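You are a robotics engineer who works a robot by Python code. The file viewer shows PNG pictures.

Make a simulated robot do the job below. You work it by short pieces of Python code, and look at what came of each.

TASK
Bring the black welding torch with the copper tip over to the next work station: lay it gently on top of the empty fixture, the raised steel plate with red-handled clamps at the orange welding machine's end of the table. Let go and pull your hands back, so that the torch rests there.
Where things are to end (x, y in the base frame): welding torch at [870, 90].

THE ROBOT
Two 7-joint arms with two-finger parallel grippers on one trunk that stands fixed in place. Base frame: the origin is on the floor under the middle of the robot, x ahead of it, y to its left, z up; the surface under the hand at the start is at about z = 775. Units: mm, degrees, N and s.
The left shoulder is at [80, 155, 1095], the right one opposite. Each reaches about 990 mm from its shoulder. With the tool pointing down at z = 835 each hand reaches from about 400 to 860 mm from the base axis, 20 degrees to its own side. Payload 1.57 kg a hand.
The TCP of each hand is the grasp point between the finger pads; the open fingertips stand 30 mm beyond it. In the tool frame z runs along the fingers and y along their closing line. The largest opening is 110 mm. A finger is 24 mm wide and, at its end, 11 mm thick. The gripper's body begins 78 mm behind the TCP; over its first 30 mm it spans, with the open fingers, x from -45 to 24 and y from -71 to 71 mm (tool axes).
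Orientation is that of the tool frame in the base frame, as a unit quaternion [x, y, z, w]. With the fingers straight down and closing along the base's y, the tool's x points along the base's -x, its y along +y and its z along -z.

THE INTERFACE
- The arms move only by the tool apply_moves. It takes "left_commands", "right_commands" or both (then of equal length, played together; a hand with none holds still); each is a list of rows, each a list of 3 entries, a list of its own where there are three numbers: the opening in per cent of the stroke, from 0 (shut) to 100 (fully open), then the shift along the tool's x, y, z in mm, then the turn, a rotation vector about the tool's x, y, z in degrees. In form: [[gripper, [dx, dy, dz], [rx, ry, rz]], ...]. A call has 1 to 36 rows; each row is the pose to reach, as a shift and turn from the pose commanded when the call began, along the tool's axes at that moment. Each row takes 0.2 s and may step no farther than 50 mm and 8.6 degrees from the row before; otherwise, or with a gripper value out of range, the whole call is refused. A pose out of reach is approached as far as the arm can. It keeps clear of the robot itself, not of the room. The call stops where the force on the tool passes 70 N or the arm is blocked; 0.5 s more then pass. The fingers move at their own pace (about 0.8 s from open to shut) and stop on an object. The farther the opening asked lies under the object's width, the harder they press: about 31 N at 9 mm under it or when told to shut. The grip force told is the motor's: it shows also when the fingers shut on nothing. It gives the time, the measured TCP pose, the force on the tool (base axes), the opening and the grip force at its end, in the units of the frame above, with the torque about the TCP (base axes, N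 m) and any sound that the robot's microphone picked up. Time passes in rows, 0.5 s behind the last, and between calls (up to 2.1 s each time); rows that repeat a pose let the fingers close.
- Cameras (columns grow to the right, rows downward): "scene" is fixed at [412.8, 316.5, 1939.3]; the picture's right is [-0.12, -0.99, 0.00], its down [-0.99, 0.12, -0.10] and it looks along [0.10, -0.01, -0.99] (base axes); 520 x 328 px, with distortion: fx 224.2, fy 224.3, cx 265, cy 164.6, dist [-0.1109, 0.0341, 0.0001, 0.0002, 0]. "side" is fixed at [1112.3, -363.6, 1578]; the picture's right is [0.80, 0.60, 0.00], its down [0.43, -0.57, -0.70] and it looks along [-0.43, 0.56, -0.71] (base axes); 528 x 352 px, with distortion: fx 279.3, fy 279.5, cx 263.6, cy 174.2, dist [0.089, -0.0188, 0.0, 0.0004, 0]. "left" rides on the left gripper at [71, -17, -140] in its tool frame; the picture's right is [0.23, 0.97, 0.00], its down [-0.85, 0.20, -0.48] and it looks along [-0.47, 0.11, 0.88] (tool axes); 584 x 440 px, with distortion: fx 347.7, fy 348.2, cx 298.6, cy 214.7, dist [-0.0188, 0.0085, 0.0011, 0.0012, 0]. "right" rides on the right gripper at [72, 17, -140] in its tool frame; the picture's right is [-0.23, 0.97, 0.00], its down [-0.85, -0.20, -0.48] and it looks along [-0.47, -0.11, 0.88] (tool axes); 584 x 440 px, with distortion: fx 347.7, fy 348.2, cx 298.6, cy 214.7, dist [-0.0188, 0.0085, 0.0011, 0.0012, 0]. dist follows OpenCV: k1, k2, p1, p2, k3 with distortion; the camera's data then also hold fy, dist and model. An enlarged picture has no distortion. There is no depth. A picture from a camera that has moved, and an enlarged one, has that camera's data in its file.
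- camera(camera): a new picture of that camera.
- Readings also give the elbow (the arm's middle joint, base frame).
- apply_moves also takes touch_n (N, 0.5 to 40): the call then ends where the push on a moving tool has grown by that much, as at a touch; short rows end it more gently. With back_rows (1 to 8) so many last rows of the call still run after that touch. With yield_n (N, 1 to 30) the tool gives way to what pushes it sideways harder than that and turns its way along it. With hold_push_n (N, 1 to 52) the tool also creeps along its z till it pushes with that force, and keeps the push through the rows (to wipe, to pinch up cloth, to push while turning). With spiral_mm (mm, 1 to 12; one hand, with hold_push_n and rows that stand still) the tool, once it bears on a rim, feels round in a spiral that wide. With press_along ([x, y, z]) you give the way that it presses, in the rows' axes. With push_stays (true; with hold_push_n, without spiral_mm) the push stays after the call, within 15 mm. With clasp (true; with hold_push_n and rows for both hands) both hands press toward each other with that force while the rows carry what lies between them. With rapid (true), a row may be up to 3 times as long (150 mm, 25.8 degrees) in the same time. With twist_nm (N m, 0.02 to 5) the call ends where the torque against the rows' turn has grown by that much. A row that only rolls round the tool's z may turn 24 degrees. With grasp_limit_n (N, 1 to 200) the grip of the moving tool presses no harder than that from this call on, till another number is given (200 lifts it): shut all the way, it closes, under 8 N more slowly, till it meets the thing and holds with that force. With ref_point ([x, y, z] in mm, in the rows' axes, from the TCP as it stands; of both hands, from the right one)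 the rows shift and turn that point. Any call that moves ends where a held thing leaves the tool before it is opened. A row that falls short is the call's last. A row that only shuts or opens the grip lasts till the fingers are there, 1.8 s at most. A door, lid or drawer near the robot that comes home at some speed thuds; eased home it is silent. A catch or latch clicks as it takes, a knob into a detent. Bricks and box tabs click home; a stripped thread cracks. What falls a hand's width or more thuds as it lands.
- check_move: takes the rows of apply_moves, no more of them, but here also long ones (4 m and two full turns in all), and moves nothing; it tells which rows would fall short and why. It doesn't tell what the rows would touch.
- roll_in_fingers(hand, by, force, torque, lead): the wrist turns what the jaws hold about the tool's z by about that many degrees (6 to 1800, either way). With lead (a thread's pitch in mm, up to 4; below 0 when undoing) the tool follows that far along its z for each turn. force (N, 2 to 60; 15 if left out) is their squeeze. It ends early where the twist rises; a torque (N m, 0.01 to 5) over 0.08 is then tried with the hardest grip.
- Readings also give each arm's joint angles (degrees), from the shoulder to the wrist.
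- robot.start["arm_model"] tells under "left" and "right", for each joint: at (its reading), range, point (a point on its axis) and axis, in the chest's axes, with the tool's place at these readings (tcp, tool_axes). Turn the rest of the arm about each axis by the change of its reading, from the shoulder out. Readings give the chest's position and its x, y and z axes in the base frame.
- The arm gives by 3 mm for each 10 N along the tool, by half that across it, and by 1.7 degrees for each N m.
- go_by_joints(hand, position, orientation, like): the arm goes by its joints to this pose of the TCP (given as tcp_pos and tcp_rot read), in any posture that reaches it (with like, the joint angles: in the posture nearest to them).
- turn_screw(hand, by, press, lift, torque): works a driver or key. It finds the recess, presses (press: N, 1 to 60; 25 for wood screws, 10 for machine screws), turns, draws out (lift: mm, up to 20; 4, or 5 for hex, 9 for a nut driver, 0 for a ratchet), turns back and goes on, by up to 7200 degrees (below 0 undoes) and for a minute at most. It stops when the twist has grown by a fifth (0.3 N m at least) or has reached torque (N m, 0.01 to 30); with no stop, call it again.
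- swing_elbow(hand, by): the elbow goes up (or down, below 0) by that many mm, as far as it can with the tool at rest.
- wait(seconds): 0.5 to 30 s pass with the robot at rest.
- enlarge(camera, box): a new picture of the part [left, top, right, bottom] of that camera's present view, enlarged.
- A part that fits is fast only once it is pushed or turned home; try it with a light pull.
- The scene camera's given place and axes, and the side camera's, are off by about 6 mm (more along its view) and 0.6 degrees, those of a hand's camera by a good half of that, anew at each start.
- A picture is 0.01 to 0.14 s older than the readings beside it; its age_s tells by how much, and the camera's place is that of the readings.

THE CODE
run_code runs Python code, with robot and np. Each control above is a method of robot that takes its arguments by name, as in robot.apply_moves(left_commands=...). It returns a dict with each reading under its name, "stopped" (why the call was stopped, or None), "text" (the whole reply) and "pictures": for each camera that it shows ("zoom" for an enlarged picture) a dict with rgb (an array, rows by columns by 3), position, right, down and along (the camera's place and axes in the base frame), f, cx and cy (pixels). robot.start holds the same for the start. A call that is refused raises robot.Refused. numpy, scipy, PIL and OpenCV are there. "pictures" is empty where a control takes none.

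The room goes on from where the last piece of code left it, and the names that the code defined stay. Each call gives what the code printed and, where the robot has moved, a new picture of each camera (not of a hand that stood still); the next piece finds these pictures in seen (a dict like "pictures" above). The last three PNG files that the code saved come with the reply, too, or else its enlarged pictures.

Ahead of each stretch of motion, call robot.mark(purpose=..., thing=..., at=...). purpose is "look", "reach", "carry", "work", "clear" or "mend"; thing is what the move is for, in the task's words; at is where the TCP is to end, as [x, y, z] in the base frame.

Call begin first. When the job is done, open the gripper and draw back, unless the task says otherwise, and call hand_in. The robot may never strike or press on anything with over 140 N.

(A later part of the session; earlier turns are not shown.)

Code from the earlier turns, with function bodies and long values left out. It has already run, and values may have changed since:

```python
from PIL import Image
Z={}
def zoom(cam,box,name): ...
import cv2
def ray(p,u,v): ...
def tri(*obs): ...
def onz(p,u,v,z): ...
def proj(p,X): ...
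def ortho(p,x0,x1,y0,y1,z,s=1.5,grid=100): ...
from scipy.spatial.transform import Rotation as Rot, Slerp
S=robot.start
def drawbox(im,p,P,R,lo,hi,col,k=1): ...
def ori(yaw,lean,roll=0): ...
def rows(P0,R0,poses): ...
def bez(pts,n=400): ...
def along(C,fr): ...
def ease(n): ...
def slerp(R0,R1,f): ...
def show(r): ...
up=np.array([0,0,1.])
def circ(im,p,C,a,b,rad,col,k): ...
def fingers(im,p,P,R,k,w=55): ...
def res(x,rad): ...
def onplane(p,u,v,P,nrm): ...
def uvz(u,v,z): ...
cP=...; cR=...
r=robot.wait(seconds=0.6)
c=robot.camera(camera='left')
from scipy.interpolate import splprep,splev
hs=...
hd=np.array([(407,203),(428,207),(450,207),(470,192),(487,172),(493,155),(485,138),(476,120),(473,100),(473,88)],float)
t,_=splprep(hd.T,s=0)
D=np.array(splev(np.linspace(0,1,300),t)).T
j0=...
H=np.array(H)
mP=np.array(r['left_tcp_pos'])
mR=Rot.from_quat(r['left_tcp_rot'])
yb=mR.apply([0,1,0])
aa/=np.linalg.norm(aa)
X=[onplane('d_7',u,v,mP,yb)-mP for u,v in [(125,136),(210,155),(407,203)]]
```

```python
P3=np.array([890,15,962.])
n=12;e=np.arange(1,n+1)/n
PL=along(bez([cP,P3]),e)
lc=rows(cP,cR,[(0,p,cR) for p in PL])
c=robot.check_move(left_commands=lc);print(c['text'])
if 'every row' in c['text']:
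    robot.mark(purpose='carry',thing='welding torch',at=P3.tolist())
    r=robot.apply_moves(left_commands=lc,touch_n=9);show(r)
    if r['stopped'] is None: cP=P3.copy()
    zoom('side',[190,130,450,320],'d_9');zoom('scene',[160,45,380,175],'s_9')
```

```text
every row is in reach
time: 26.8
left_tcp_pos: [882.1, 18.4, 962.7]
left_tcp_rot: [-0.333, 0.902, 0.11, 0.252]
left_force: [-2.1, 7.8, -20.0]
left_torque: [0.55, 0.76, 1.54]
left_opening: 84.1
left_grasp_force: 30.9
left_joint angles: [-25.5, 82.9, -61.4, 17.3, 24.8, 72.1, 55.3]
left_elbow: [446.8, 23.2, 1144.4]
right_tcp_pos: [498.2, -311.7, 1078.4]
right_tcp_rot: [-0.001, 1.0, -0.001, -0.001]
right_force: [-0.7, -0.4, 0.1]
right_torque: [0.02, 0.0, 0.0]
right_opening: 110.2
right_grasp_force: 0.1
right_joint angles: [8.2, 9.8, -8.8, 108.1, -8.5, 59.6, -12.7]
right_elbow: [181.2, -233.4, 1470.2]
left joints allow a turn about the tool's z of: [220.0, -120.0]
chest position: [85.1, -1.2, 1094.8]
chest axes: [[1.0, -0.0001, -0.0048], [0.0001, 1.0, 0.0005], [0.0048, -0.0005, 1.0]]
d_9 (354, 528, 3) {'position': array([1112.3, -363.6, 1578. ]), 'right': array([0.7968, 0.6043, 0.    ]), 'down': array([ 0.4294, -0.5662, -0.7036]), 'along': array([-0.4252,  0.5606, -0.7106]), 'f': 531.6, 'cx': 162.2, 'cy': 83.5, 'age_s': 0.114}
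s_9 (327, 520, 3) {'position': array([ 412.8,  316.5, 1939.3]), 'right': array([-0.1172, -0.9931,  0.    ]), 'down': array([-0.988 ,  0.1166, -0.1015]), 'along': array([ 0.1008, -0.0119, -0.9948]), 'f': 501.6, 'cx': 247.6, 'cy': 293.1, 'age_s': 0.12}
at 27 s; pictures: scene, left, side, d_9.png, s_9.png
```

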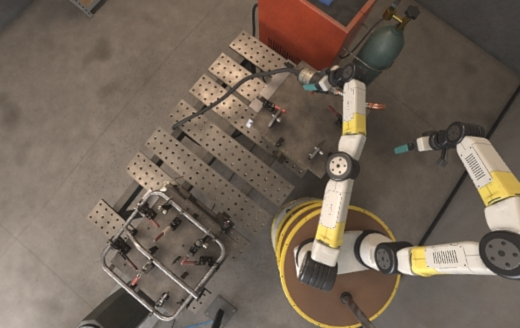

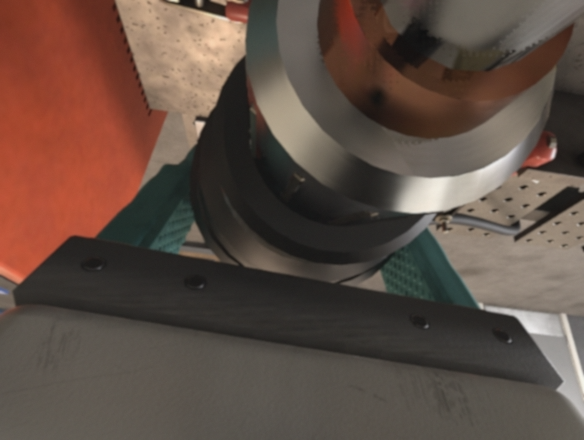

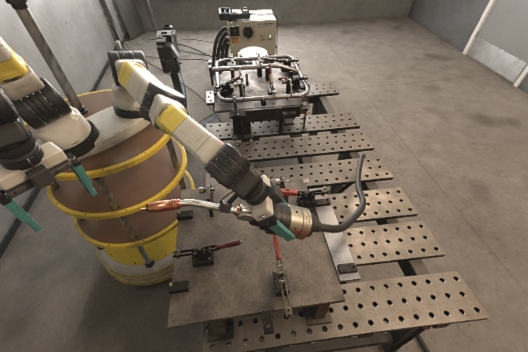

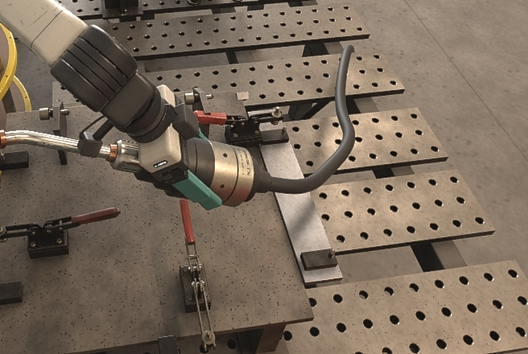

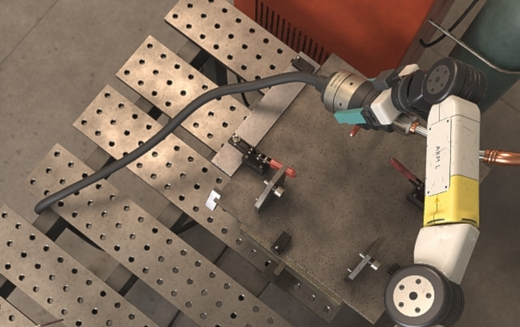

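```python
P4=np.array([876,112,862.])
n=14;e=ease(n)
PL=along(bez([cP,[880,95,962],[876,116,940],P4]),e)
lc=rows(cP,cR,[(0,p,cR) for p in PL])
c=robot.check_move(left_commands=lc);print(c['text'])
if 'every row' in c['text']:
    robot.mark(purpose='carry',thing='welding torch',at=P4.tolist())
    r=robot.apply_moves(left_commands=lc);show(r)
    if r['stopped'] is None: cP=P4.copy()
    zoom('side',[170,130,430,310],'d_10');zoom('scene',[160,45,380,175],'s_10')
```

```text
every row is in reach
time: 29.9
left_tcp_pos: [874.7, 111.8, 866.8]
left_tcp_rot: [-0.314, 0.905, 0.101, 0.268]
left_force: [-0.2, 0.6, -14.9]
left_torque: [0.61, -0.16, 0.28]
left_opening: 84.1
left_grasp_force: 31.1
left_joint angles: [-30.9, 80.5, -59.0, 52.1, 30.4, 42.5, 40.1]
left_elbow: [431.6, -10.1, 1169.7]
right_tcp_pos: [498.0, -312.3, 1079.0]
right_tcp_rot: [-0.001, 1.0, -0.001, -0.001]
right_force: [0.1, 0.9, -0.3]
right_torque: [0.01, 0.0, 0.0]
right_opening: 110.2
right_grasp_force: 0.1
right_joint angles: [8.2, 9.8, -8.8, 108.1, -8.5, 59.7, -12.6]
right_elbow: [180.5, -234.0, 1468.4]
left joints allow a turn about the tool's z of: [240.0, -140.0]
chest position: [85.8, -0.9, 1094.0]
chest axes: [[1.0, 0.0001, -0.0045], [-0.0001, 1.0, 0.0007], [0.0045, -0.0007, 1.0]]
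d_10 (354, 528, 3) {'position': array([1112.3, -363.6, 1578. ]), 'right': array([0.7968, 0.6043, 0.    ]), 'down': array([ 0.4294, -0.5662, -0.7036]), 'along': array([-0.4252,  0.5606, -0.7106]), 'f': 559.0, 'cx': 195.0, 'cy': 88.0, 'age_s': 0.119}
s_10 (327, 520, 3) {'position': array([ 412.8,  316.5, 1939.3]), 'right': array([-0.1172, -0.9931,  0.    ]), 'down': array([-0.988 ,  0.1166, -0.1015]), 'along': array([ 0.1008, -0.0119, -0.9948]), 'f': 501.6, 'cx': 247.6, 'cy': 293.1, 'age_s': 0.094}
at 31 s; pictures: scene, left, side, d_10.png, s_10.png
```

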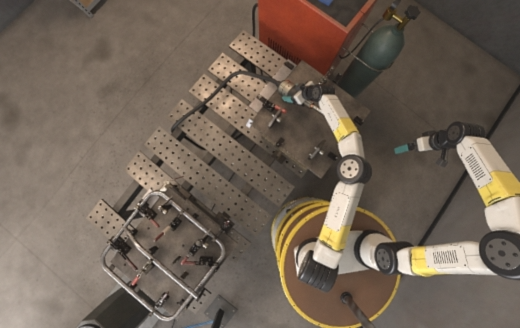

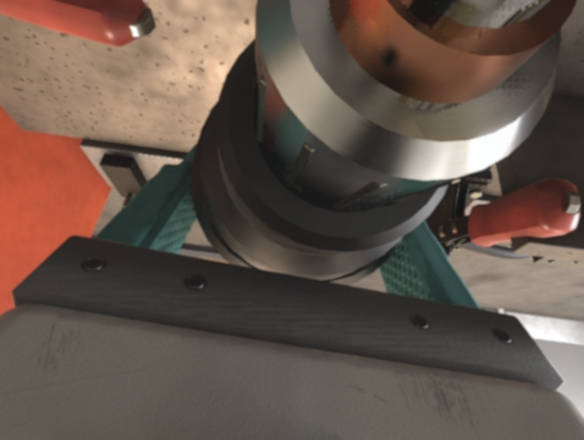

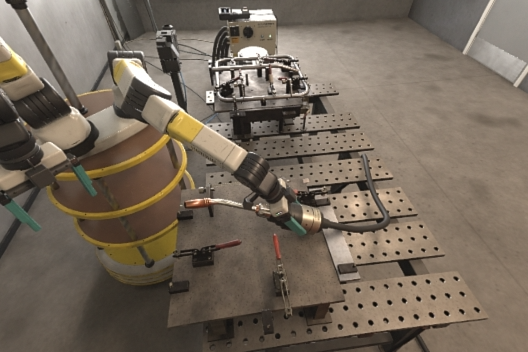

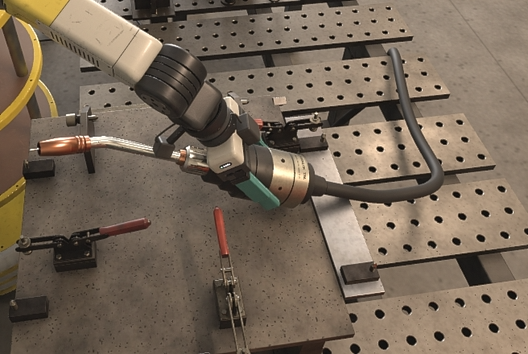

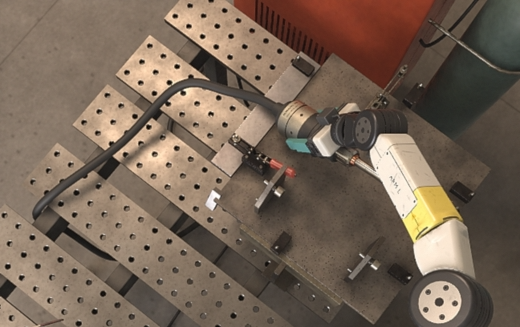

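```python
print('red1',tri(('s_c',388,63),('d_f',265,136),(seen['left'],150,24)),tri(('d_f',265,136),(seen['left'],150,24)))
P5=np.array([871,111,808.])
n=20;e=np.arange(1,n+1)/n
e=1-(1-e)**1.5
PL=along(bez([cP,P5]),e)
robot.mark(purpose='carry',thing='welding torch',at=[871,111,817])
r=robot.apply_moves(left_commands=rows(cP,cR,[(0,p,cR) for p in PL]),touch_n=13);show(r)
zoom('side',[170,160,400,300],'d_11');zoom('scene',[215,55,375,170],'s_11')
```

```text
red1 (array([856.1,  27.4, 849.6]), [4.7, 2.0, 3.9]) (array([858.5,  26. , 852.3]), [1.1, 1.1])
time: 31.9
left_tcp_pos: [874.4, 110.4, 856.8]
left_tcp_rot: [-0.315, 0.904, 0.106, 0.268]
left_force: [-0.8, 1.9, -16.8]
left_torque: [0.24, 0.19, 0.21]
left_opening: 84.0
left_grasp_force: 30.8
left_joint angles: [-31.1, 81.6, -59.3, 51.8, 30.0, 42.5, 41.3]
left_elbow: [431.3, -9.9, 1159.3]
right_tcp_pos: [498.1, -312.2, 1078.9]
right_tcp_rot: [-0.001, 1.0, -0.001, -0.001]
right_force: [-0.4, -0.2, -0.2]
right_torque: [0.01, -0.01, -0.02]
right_opening: 110.2
right_grasp_force: 0.1
right_joint angles: [8.2, 9.8, -8.8, 108.1, -8.5, 59.6, -12.6]
right_elbow: [180.5, -234.0, 1468.4]
left joints allow a turn about the tool's z of: [250.0, -140.0]
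chest position: [86.0, -0.9, 1094.0]
chest axes: [[1.0, 0.0, -0.0047], [0.0, 1.0, 0.0007], [0.0047, -0.0007, 1.0]]
stopped in row 4 (left hand): the force on the tool changed by as much as was asked; the commanded pose now lies on the row's line, as far along as the tool got
d_11 (354, 528, 3) {'position': array([1112.3, -363.6, 1578. ]), 'right': array([0.7968, 0.6043, 0.    ]), 'down': array([ 0.4294, -0.5662, -0.7036]), 'along': array([-0.4252,  0.5606, -0.7106]), 'f': 651.3, 'cx': 216.2, 'cy': 49.4, 'age_s': 0.107}
s_11 (327, 520, 3) {'position': array([ 412.8,  316.5, 1939.3]), 'right': array([-0.1172, -0.9931,  0.    ]), 'down': array([-0.988 ,  0.1166, -0.1015]), 'along': array([ 0.1008, -0.0119, -0.9948]), 'f': 608.2, 'cx': 173.1, 'cy': 312.3, 'age_s': 0.113}
at 32 s; pictures: scene, left, side, d_11.png, s_11.png
```

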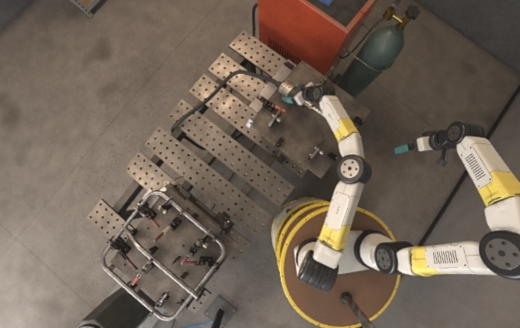

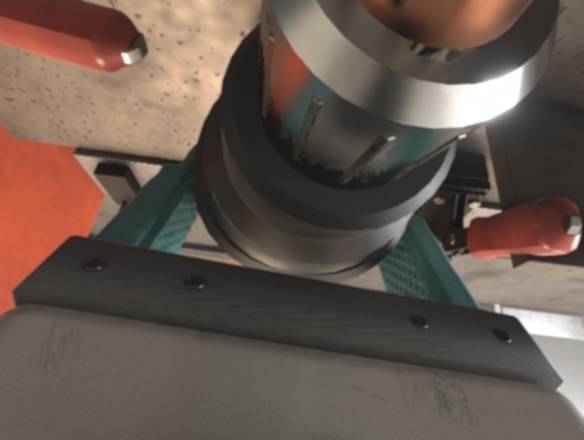

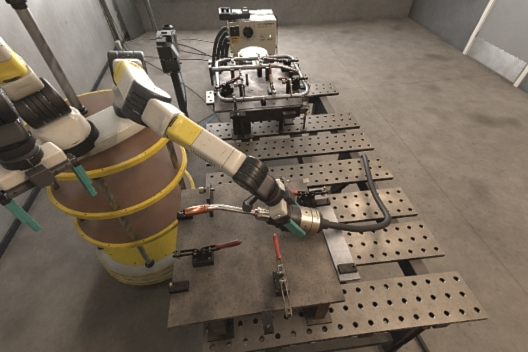

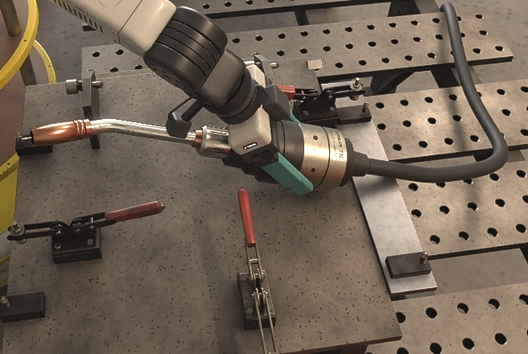

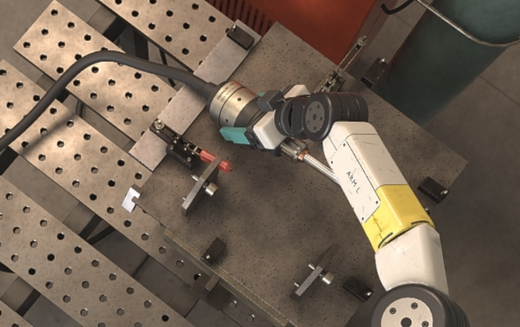

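```python
cP=np.array([875.3,111.9,854.])
P5=np.array([871,112,814.])
n=14;e=np.arange(1,n+1)/n
e=1-(1-e)**1.4
PL=along(bez([cP,P5]),e)
robot.mark(purpose='carry',thing='welding torch',at=[871,111,817])
r=robot.apply_moves(left_commands=rows(cP,cR,[(0,p,cR) for p in PL]),touch_n=24);show(r)
zoom('side',[170,160,400,300],'d_12');zoom('scene',[215,55,375,170],'s_12')
```

```text
time: 34.5
left_tcp_pos: [870.0, 111.5, 835.2]
left_tcp_rot: [-0.318, 0.902, 0.102, 0.273]
left_force: [-0.2, 0.6, -17.1]
left_torque: [0.15, 0.28, 0.36]
left_opening: 84.0
left_grasp_force: 31.3
left_joint angles: [-31.4, 82.7, -58.3, 53.9, 30.3, 39.1, 41.7]
left_elbow: [434.2, -15.3, 1151.2]
right_tcp_pos: [498.5, -312.0, 1079.0]
right_tcp_rot: [-0.001, 1.0, -0.001, -0.001]
right_force: [-0.5, 0.7, 0.4]
right_torque: [-0.01, 0.02, 0.02]
right_opening: 110.2
right_grasp_force: 0.0
right_joint angles: [8.1, 9.8, -8.8, 108.1, -8.5, 59.6, -12.6]
right_elbow: [180.5, -234.0, 1468.4]
left joints allow a turn about the tool's z of: [250.0, -140.0]
chest position: [86.1, -0.8, 1094.0]
chest axes: [[1.0, 0.0001, -0.0047], [-0.0001, 1.0, 0.0007], [0.0047, -0.0007, 1.0]]
stopped in row 11 (left hand): the force on the tool changed by as much as was asked; the commanded pose now lies on the row's line, as far along as the tool got
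d_12 (354, 528, 3) {'position': array([1112.3, -363.6, 1578. ]), 'right': array([0.7968, 0.6043, 0.    ]), 'down': array([ 0.4294, -0.5662, -0.7036]), 'along': array([-0.4252,  0.5606, -0.7106]), 'f': 651.3, 'cx': 216.2, 'cy': 49.4, 'age_s': 0.108}
s_12 (327, 520, 3) {'position': array([ 412.8,  316.5, 1939.3]), 'right': array([-0.1172, -0.9931,  0.    ]), 'down': array([-0.988 ,  0.1166, -0.1015]), 'along': array([ 0.1008, -0.0119, -0.9948]), 'f': 608.2, 'cx': 173.1, 'cy': 312.3, 'age_s': 0.114}
at 35 s; pictures: scene, left, side, d_12.png, s_12.png
```

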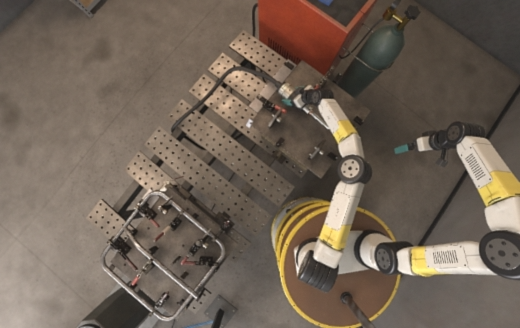

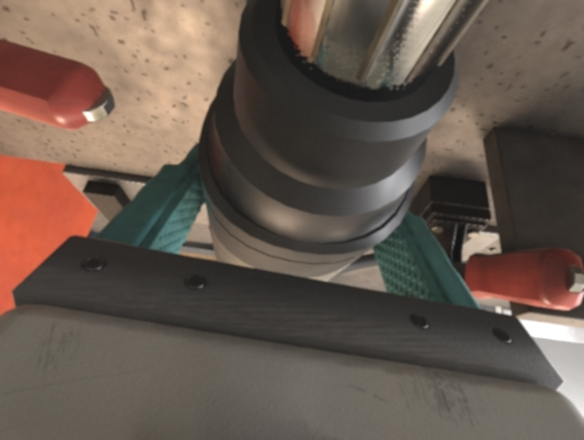

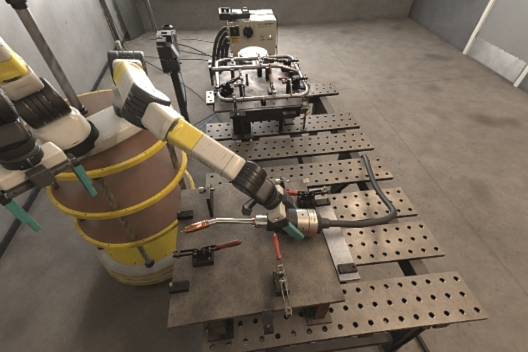

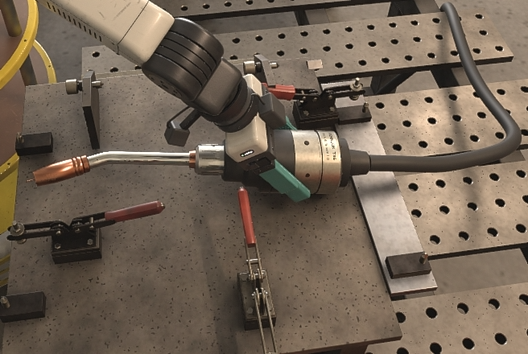

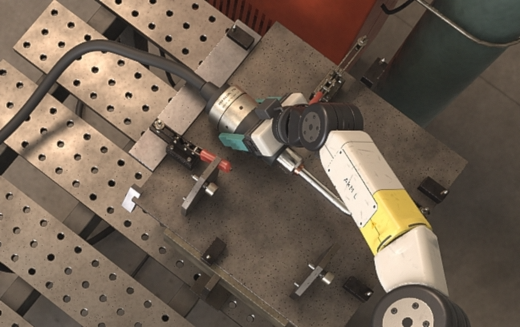

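```python
def rel(d,n,g=0):
    v=cR.inv().apply(np.array(d,float))
    return [[g,(v*f).tolist(),[0,0,0]] for f in np.arange(1,n+1)/n]
robot.mark(purpose='carry',thing='welding torch',at=[870,111,823])
tot=0;step=8
while tot<24:
    r=robot.apply_moves(left_commands=rel([0,0,-step],max(2,int(np.ceil(step/1.6)))));tot+=step
    print(tot,r['left_tcp_pos'],r['left_force'],r['left_torque'],r['stopped'])
    fz=r['left_force'][2]
    if fz>-3 or r['stopped']:break
    step=max(1.5,-fz*0.3)
show(r)
zoom('side',[170,160,400,300],'d_13');zoom('scene',[215,55,375,170],'s_13')
```

```text
8 [870.6, 112.4, 832.2] [-2.1, 1.1, -6.7] [0.41, -0.26, 0.41] None
10.01 [870.3, 110.9, 829.6] [-2.5, 1.6, -5.6] [0.44, -0.36, 0.42] None
11.69 [869.9, 110.4, 828.2] [-1.9, 0.2, -5.2] [0.38, -0.45, 0.36] None
13.25 [869.6, 110.3, 827.8] [-4.1, -3.0, -3.0] [0.28, -0.34, 0.34] None
14.75 [869.5, 110.5, 827.7] [-0.4, 0.7, 0.0] [0.19, -0.4, 0.3] None
time: 38.8
left_tcp_pos: [869.5, 110.5, 827.7]
left_tcp_rot: [-0.315, 0.902, 0.1, 0.28]
left_force: [-0.4, 0.7, 0.0]
left_torque: [0.19, -0.4, 0.3]
left_opening: 83.8
left_grasp_force: 30.9
left_joint angles: [-31.3, 83.3, -57.8, 54.0, 30.4, 37.5, 41.8]
left_elbow: [431.7, -14.4, 1145.0]
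right_tcp_pos: [498.0, -312.3, 1079.0]
right_tcp_rot: [-0.001, 1.0, -0.001, -0.001]
right_force: [0.0, 0.4, 0.1]
right_torque: [0.02, -0.04, 0.01]
right_opening: 110.2
right_grasp_force: 0.0
right_joint angles: [8.1, 10.0, -8.8, 108.0, -8.5, 59.7, -12.6]
right_elbow: [186.4, -236.7, 1465.3]
left joints allow a turn about the tool's z of: [250.0, -140.0]
chest position: [83.0, -1.2, 1094.6]
chest axes: [[1.0, 0.0001, -0.0037], [-0.0001, 1.0, 0.0009], [0.0037, -0.0009, 1.0]]
d_13 (354, 528, 3) {'position': array([1112.3, -363.6, 1578. ]), 'right': array([0.7968, 0.6043, 0.    ]), 'down': array([ 0.4294, -0.5662, -0.7036]), 'along': array([-0.4252,  0.5606, -0.7106]), 'f': 651.3, 'cx': 216.2, 'cy': 49.4, 'age_s': 0.102}
s_13 (327, 520, 3) {'position': array([ 412.8,  316.5, 1939.3]), 'right': array([-0.1172, -0.9931,  0.    ]), 'down': array([-0.988 ,  0.1166, -0.1015]), 'along': array([ 0.1008, -0.0119, -0.9948]), 'f': 608.2, 'cx': 173.1, 'cy': 312.3, 'age_s': 0.109}
at 39 s; pictures: scene, left, side, d_13.png, s_13.png
```

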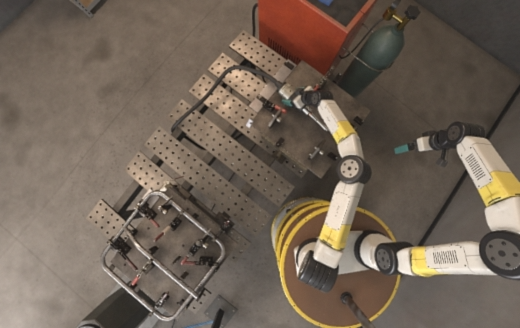

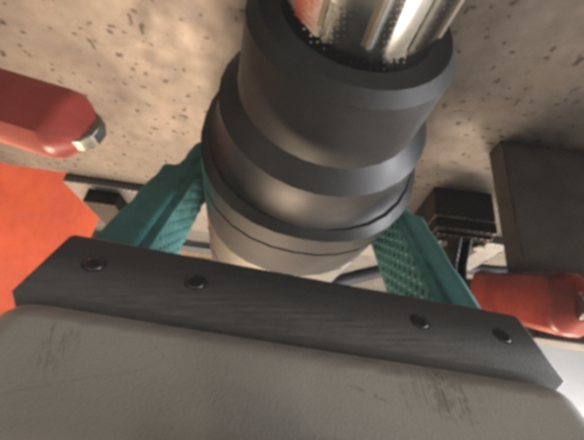

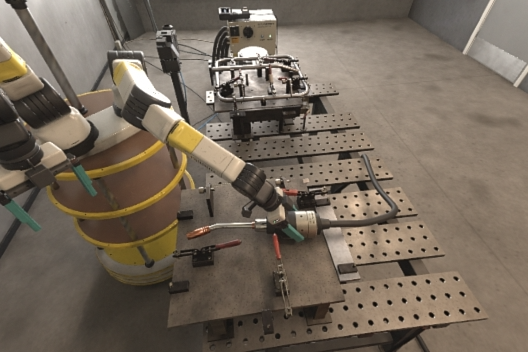

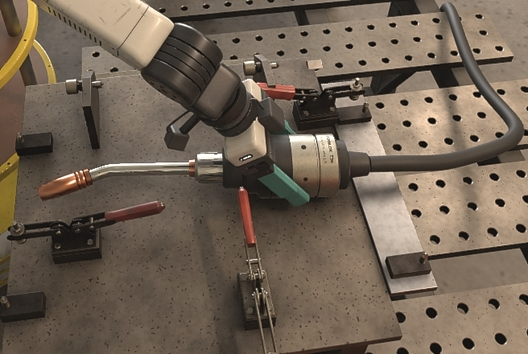

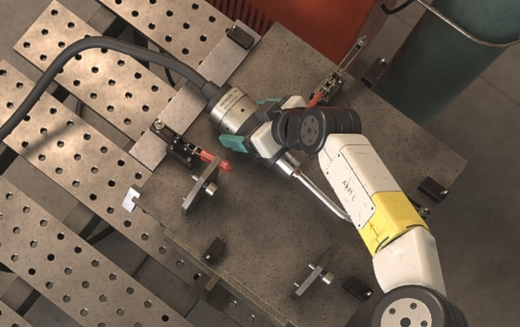

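```python
zoom('side',[245,190,340,254],'d_14');zoom('scene',[255,70,342,125],'s_14');zoom('side',[175,200,263,259],'d_15')
print(tri(('s_13',299,173),('d_13',190,167)),tri(('s_13',204,85),('d_13',369,162)))
X,_=tri(('d_f',265,136),(seen['left'],100,133));print(X)
mP=np.array(r['left_tcp_pos']);mR=Rot.from_quat(r['left_tcp_rot']);print('handle tip in tool',mR.inv().apply(X-mP))
```

```text
d_14 (354, 528, 3) {'position': array([1112.3, -363.6, 1578. ]), 'right': array([0.7968, 0.6043, 0.    ]), 'down': array([ 0.4294, -0.5662, -0.7036]), 'along': array([-0.4252,  0.5606, -0.7106]), 'f': 1557.3, 'cx': 104.2, 'cy': -87.3, 'age_s': 0.102}
s_14 (327, 520, 3) {'position': array([ 412.8,  316.5, 1939.3]), 'right': array([-0.1172, -0.9931,  0.    ]), 'down': array([-0.988 ,  0.1166, -0.1015]), 'along': array([ 0.1008, -0.0119, -0.9948]), 'f': 1268.8, 'cx': 63.9, 'cy': 552.2, 'age_s': 0.109}
d_15 (354, 528, 3) {'position': array([1112.3, -363.6, 1578. ]), 'right': array([0.7968, 0.6043, 0.    ]), 'down': array([ 0.4294, -0.5662, -0.7036]), 'along': array([-0.4252,  0.5606, -0.7106]), 'f': 1689.7, 'cx': 531.3, 'cy': -154.5, 'age_s': 0.102}
(array([764.6,  33.3, 811.5]), [0.4, 0.4]) (array([960.6, 192.2, 811.6]), [1.0, 1.0])
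[858.6  26.  851.9]
handle tip in tool [ 36.53373714 -59.1708705  -54.85247611]
at 39 s; pictures: d_14.png, s_14.png, d_15.png
```

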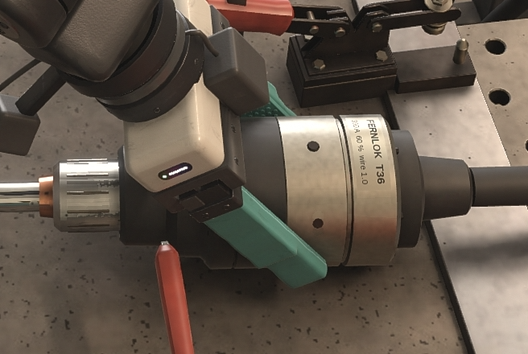

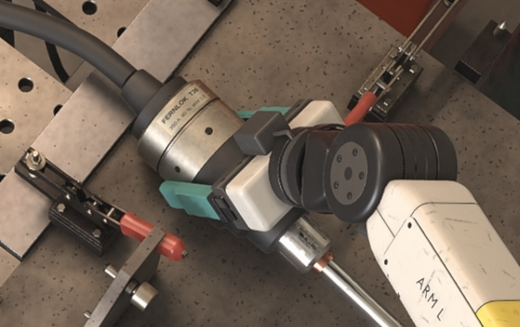

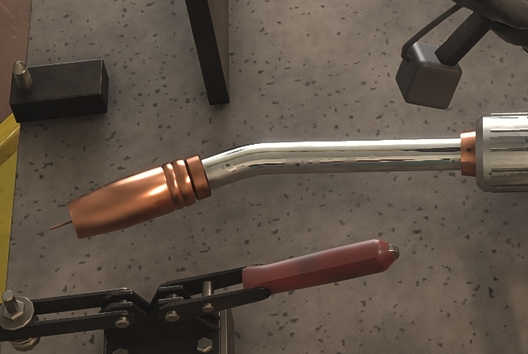

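```python
Z['l7']=seen['left']
robot.mark(purpose='clear',thing='welding torch',at=mP.tolist())
r=robot.apply_moves(left_commands=[[g,[0,0,0],[0,0,0]] for g in (74,77,80,83,86,90,94,98)]);show(r)
Z['l8']=r['pictures']['left']
zoom('side',[170,160,400,300],'d_16');zoom('scene',[255,70,342,125],'s_16')
c=robot.camera(camera='left');Z['l9']=c['pictures']['left']
Image.fromarray(np.hstack([Z['l7']['rgb'],Z['l8']['rgb'],Z['l9']['rgb']])).save('cmp.png')
```

```text
time: 43.2
left_tcp_pos: [866.8, 111.0, 828.7]
left_tcp_rot: [-0.312, 0.904, 0.102, 0.272]
left_force: [0.4, 0.2, 0.9]
left_mean force: [-0.02, 0.45, -1.49]
left_torque: [0.01, -0.01, -0.01]
left_opening: 107.8
left_grasp_force: 0.1
left_joint angles: [-31.2, 82.9, -57.4, 54.4, 30.0, 38.0, 41.1]
left_elbow: [435.3, -14.6, 1150.4]
right_tcp_pos: [497.9, -312.3, 1079.0]
right_tcp_rot: [-0.001, 1.0, -0.001, -0.001]
right_force: [-0.3, 0.2, -0.2]
right_mean force: [-0.02, -0.05, -0.04]
right_torque: [-0.05, -0.03, -0.02]
right_opening: 110.2
right_grasp_force: 0.1
right_joint angles: [8.1, 10.0, -8.8, 108.0, -8.4, 59.7, -12.6]
right_elbow: [186.4, -236.7, 1465.3]
left joints allow a turn about the tool's z of: [250.0, -140.0]
chest position: [83.0, -1.1, 1094.6]
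chest axes: [[1.0, 0.0, -0.0037], [0.0, 1.0, 0.0008], [0.0037, -0.0008, 1.0]]
Traceback (most recent call last):
  File "code27", line 5, in <module>
    Z['l8']=r['pictures']['left']
            ~~~~~~~~~~~~~^^^^^^^^
KeyError: 'left'
at 43 s; pictures: scene, left, side
```

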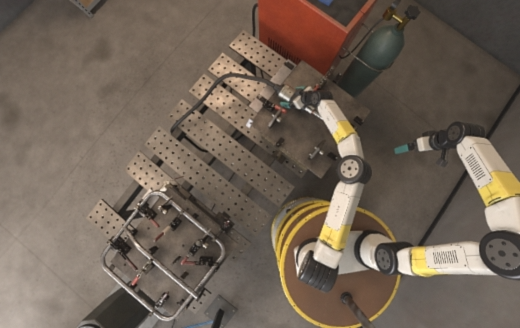

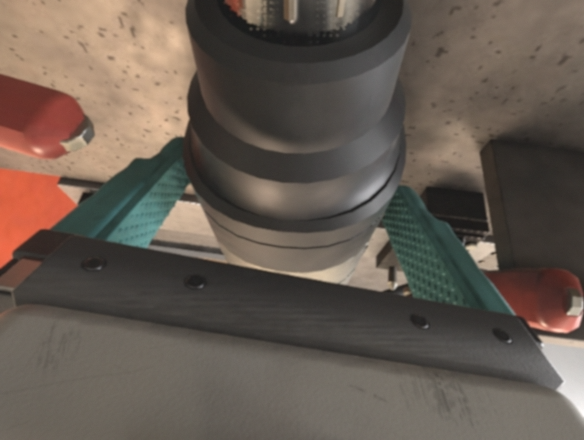

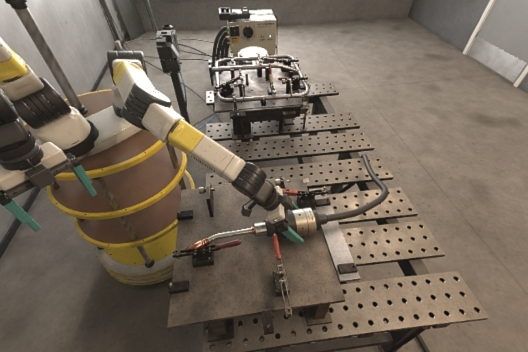

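```python
Z['l8']=seen['left']
zoom('side',[175,195,300,279],'d_16');zoom('scene',[255,70,375,150],'s_16')
c=robot.camera(camera='left');Z['l9']=c['pictures']['left']
Image.fromarray(np.hstack([Z['l8']['rgb'],Z['l9']['rgb']])).save('cmp.png')
```

```text
d_16 (354, 528, 3) {'position': array([1112.3, -363.6, 1578. ]), 'right': array([0.7968, 0.6043, 0.    ]), 'down': array([ 0.4294, -0.5662, -0.7036]), 'along': array([-0.4252,  0.5606, -0.7106]), 'f': 1187.4, 'cx': 373.4, 'cy': -86.7, 'age_s': 0.119}
s_16 (327, 520, 3) {'position': array([ 412.8,  316.5, 1939.3]), 'right': array([-0.1172, -0.9931,  0.    ]), 'down': array([-0.988 ,  0.1166, -0.1015]), 'along': array([ 0.1008, -0.0119, -0.9948]), 'f': 870.8, 'cx': 56.5, 'cy': 384.0, 'age_s': 0.125}
at 43 s; pictures: d_16.png, s_16.png, cmp.png
```

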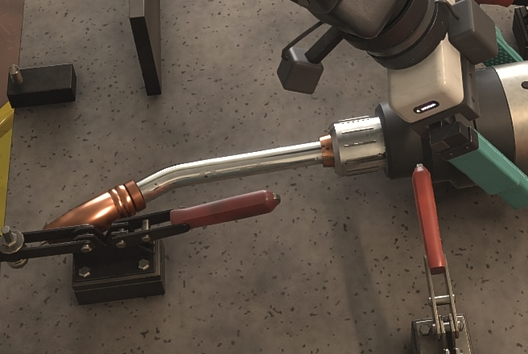

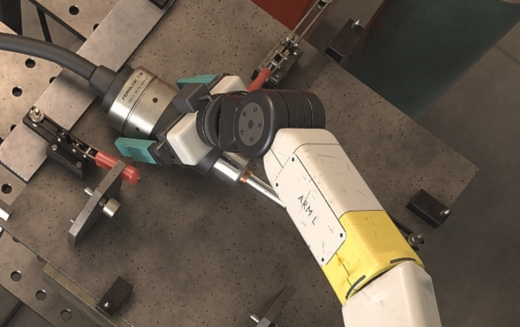

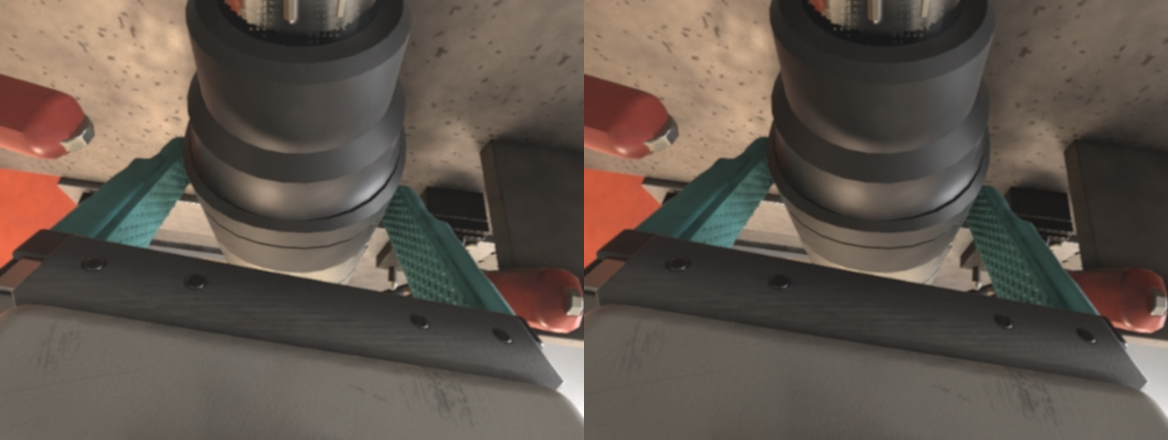

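```python
mP=np.array(r['left_tcp_pos']);z2=cR.apply([0,0,1])
P6=np.array([700,130,1060.])
n=14;e=ease(n)
PL=along(bez([mP,mP-110*z2,mP-200*z2,P6]),e)
print(PL.round())
lc=rows(mP,cR,[(100,p,cR) for p in PL])
c=robot.check_move(left_commands=lc);print(c['text'])
if 'every row' in c['text']:
    robot.mark(purpose='clear',thing='welding torch',at=P6.tolist())
    r=robot.apply_moves(left_commands=lc);show(r)
    zoom('side',[150,165,400,350],'d_17');zoom('scene',[235,60,365,160],'s_17')
```

```text
[[ 865.  110.  832.]
 [ 860.  105.  843.]
 [ 852.   99.  859.]
 [ 841.   92.  880.]
 [ 828.   84.  905.]
 [ 813.   78.  931.]
 [ 796.   75.  959.]
 [ 777.   78.  985.]
 [ 757.   85. 1008.]
 [ 739.   96. 1027.]
 [ 723.  109. 1042.]
 [ 711.  120. 1052.]
 [ 703.  127. 1058.]
 [ 700.  130. 1060.]]
every row is in reach
time: 46.5
left_tcp_pos: [701.3, 121.4, 1049.7]
left_tcp_rot: [-0.312, 0.904, 0.102, 0.272]
left_force: [0.0, 0.2, -0.1]
left_torque: [0.0, -0.05, 0.0]
left_opening: 107.8
left_grasp_force: 0.1
left_joint angles: [-58.2, 50.5, -68.6, 96.8, 21.8, 35.1, 31.2]
left_elbow: [275.8, -47.8, 1371.8]
right_tcp_pos: [498.0, -312.5, 1078.9]
right_tcp_rot: [-0.001, 1.0, -0.001, -0.001]
right_force: [0.7, 0.2, -0.2]
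right_torque: [-0.01, 0.01, 0.0]
right_opening: 110.2
right_grasp_force: 0.1
right_joint angles: [8.1, 10.1, -8.8, 107.8, -8.4, 59.7, -12.6]
right_elbow: [186.4, -236.7, 1465.3]
left joints allow a turn about the tool's z of: [260.0, -170.0]
chest position: [82.9, -1.4, 1094.8]
chest axes: [[1.0, 0.0, -0.0031], [0.0, 1.0, 0.001], [0.0031, -0.001, 1.0]]
d_17 (354, 528, 3) {'position': array([1112.3, -363.6, 1578. ]), 'right': array([0.7968, 0.6043, 0.    ]), 'down': array([ 0.4294, -0.5662, -0.7036]), 'along': array([-0.4252,  0.5606, -0.7106]), 'f': 550.9, 'cx': 242.7, 'cy': 18.0, 'age_s': 0.121}
s_17 (327, 520, 3) {'position': array([ 412.8,  316.5, 1939.3]), 'right': array([-0.1172, -0.9931,  0.    ]), 'down': array([-0.988 ,  0.1166, -0.1015]), 'along': array([ 0.1008, -0.0119, -0.9948]), 'f': 701.4, 'cx': 144.7, 'cy': 341.8, 'age_s': 0.094}
at 46 s; pictures: scene, left, side, d_17.png, s_17.png
```

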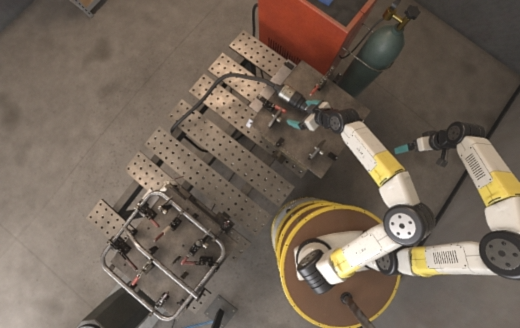

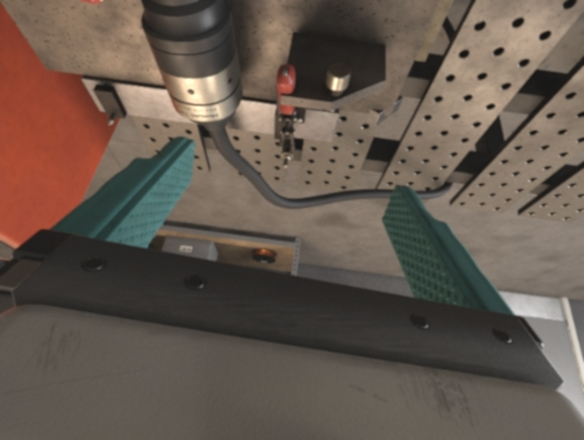

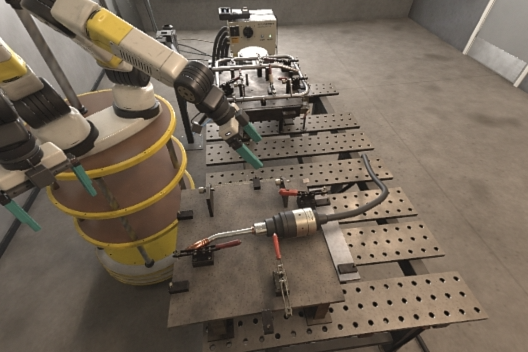

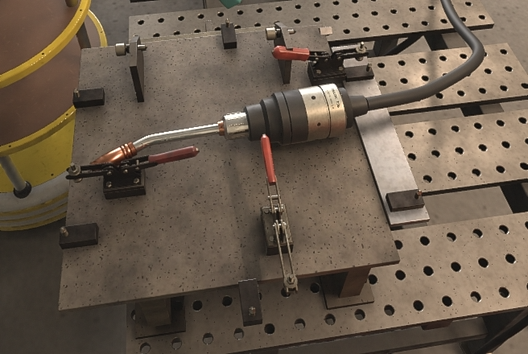

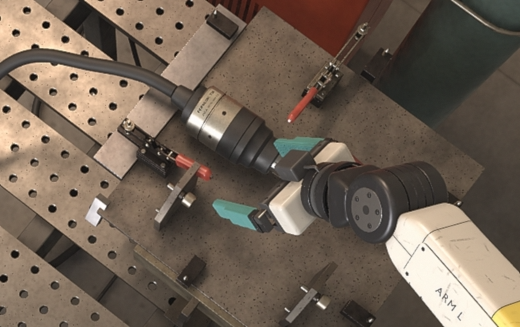

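```python
A,_=tri(('s_17',176,93),('d_17',367,104));B,_=tri(('s_17',273,162),('d_17',248,122));print(A,B)
d=(A-B)/np.linalg.norm(A-B);print('body mid',B+d*88+[4,-6,6],'yaw',np.degrees(np.arctan2(d[1],d[0])))
r=robot.wait(seconds=2)
zoom('side',[150,165,400,350],'d_18')
df=np.abs(cv2.GaussianBlur(Z['d_18']['rgb'],(5,5),0).astype(int)-cv2.GaussianBlur(Z['d_17']['rgb'],(5,5),0)).max(2);print((df[40:]>25).sum(),df[40:].max())
zoom('scene',[130,175,260,300],'s_l2')
Image.fromarray(np.hstack([Z['s_l']['rgb'],Z['s_l2']['rgb']])).save('cmp.png')
```

```text
[942.3 203.7 808.7] [803.2  56.1 805.7]
body mid [867.54743504 114.13509283 813.00152628] yaw 46.698191517391905
d_18 (354, 528, 3) {'position': array([1112.3, -363.6, 1578. ]), 'right': array([0.7968, 0.6043, 0.    ]), 'down': array([ 0.4294, -0.5662, -0.7036]), 'along': array([-0.4252,  0.5606, -0.7106]), 'f': 550.9, 'cx': 242.7, 'cy': 18.0, 'age_s': 0.097}
0 4
s_l2 (327, 520, 3) {'position': array([ 412.8,  316.5, 1939.3]), 'right': array([-0.1172, -0.9931,  0.    ]), 'down': array([-0.988 ,  0.1166, -0.1015]), 'along': array([ 0.1008, -0.0119, -0.9948]), 'f': 543.8, 'cx': 441.8, 'cy': -25.4, 'age_s': 0.103}
at 48 s; pictures: scene, side, d_18.png, s_l2.png, cmp.png
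```

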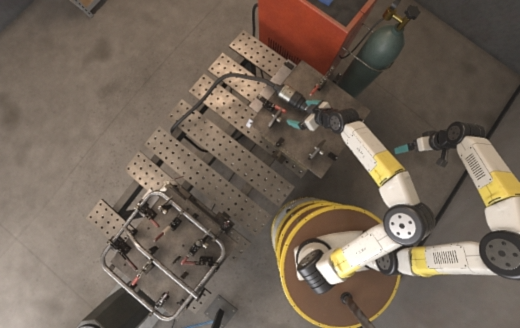

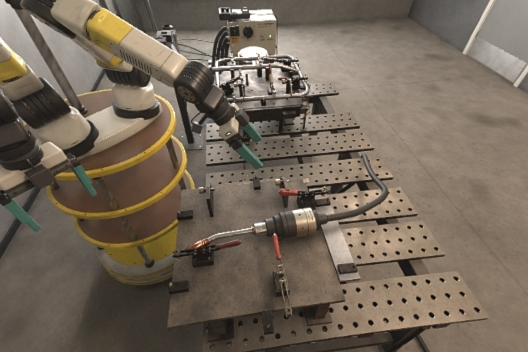

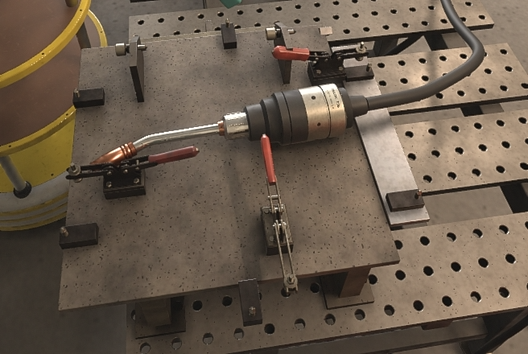

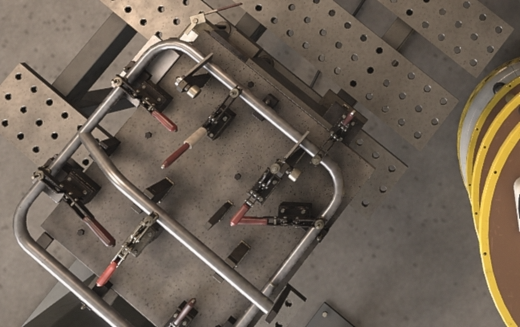

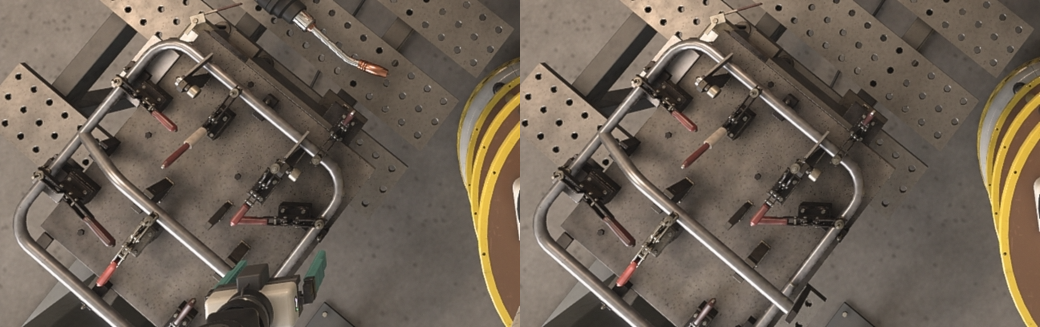

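Request:
hand_in()

```text
Handed in.
```

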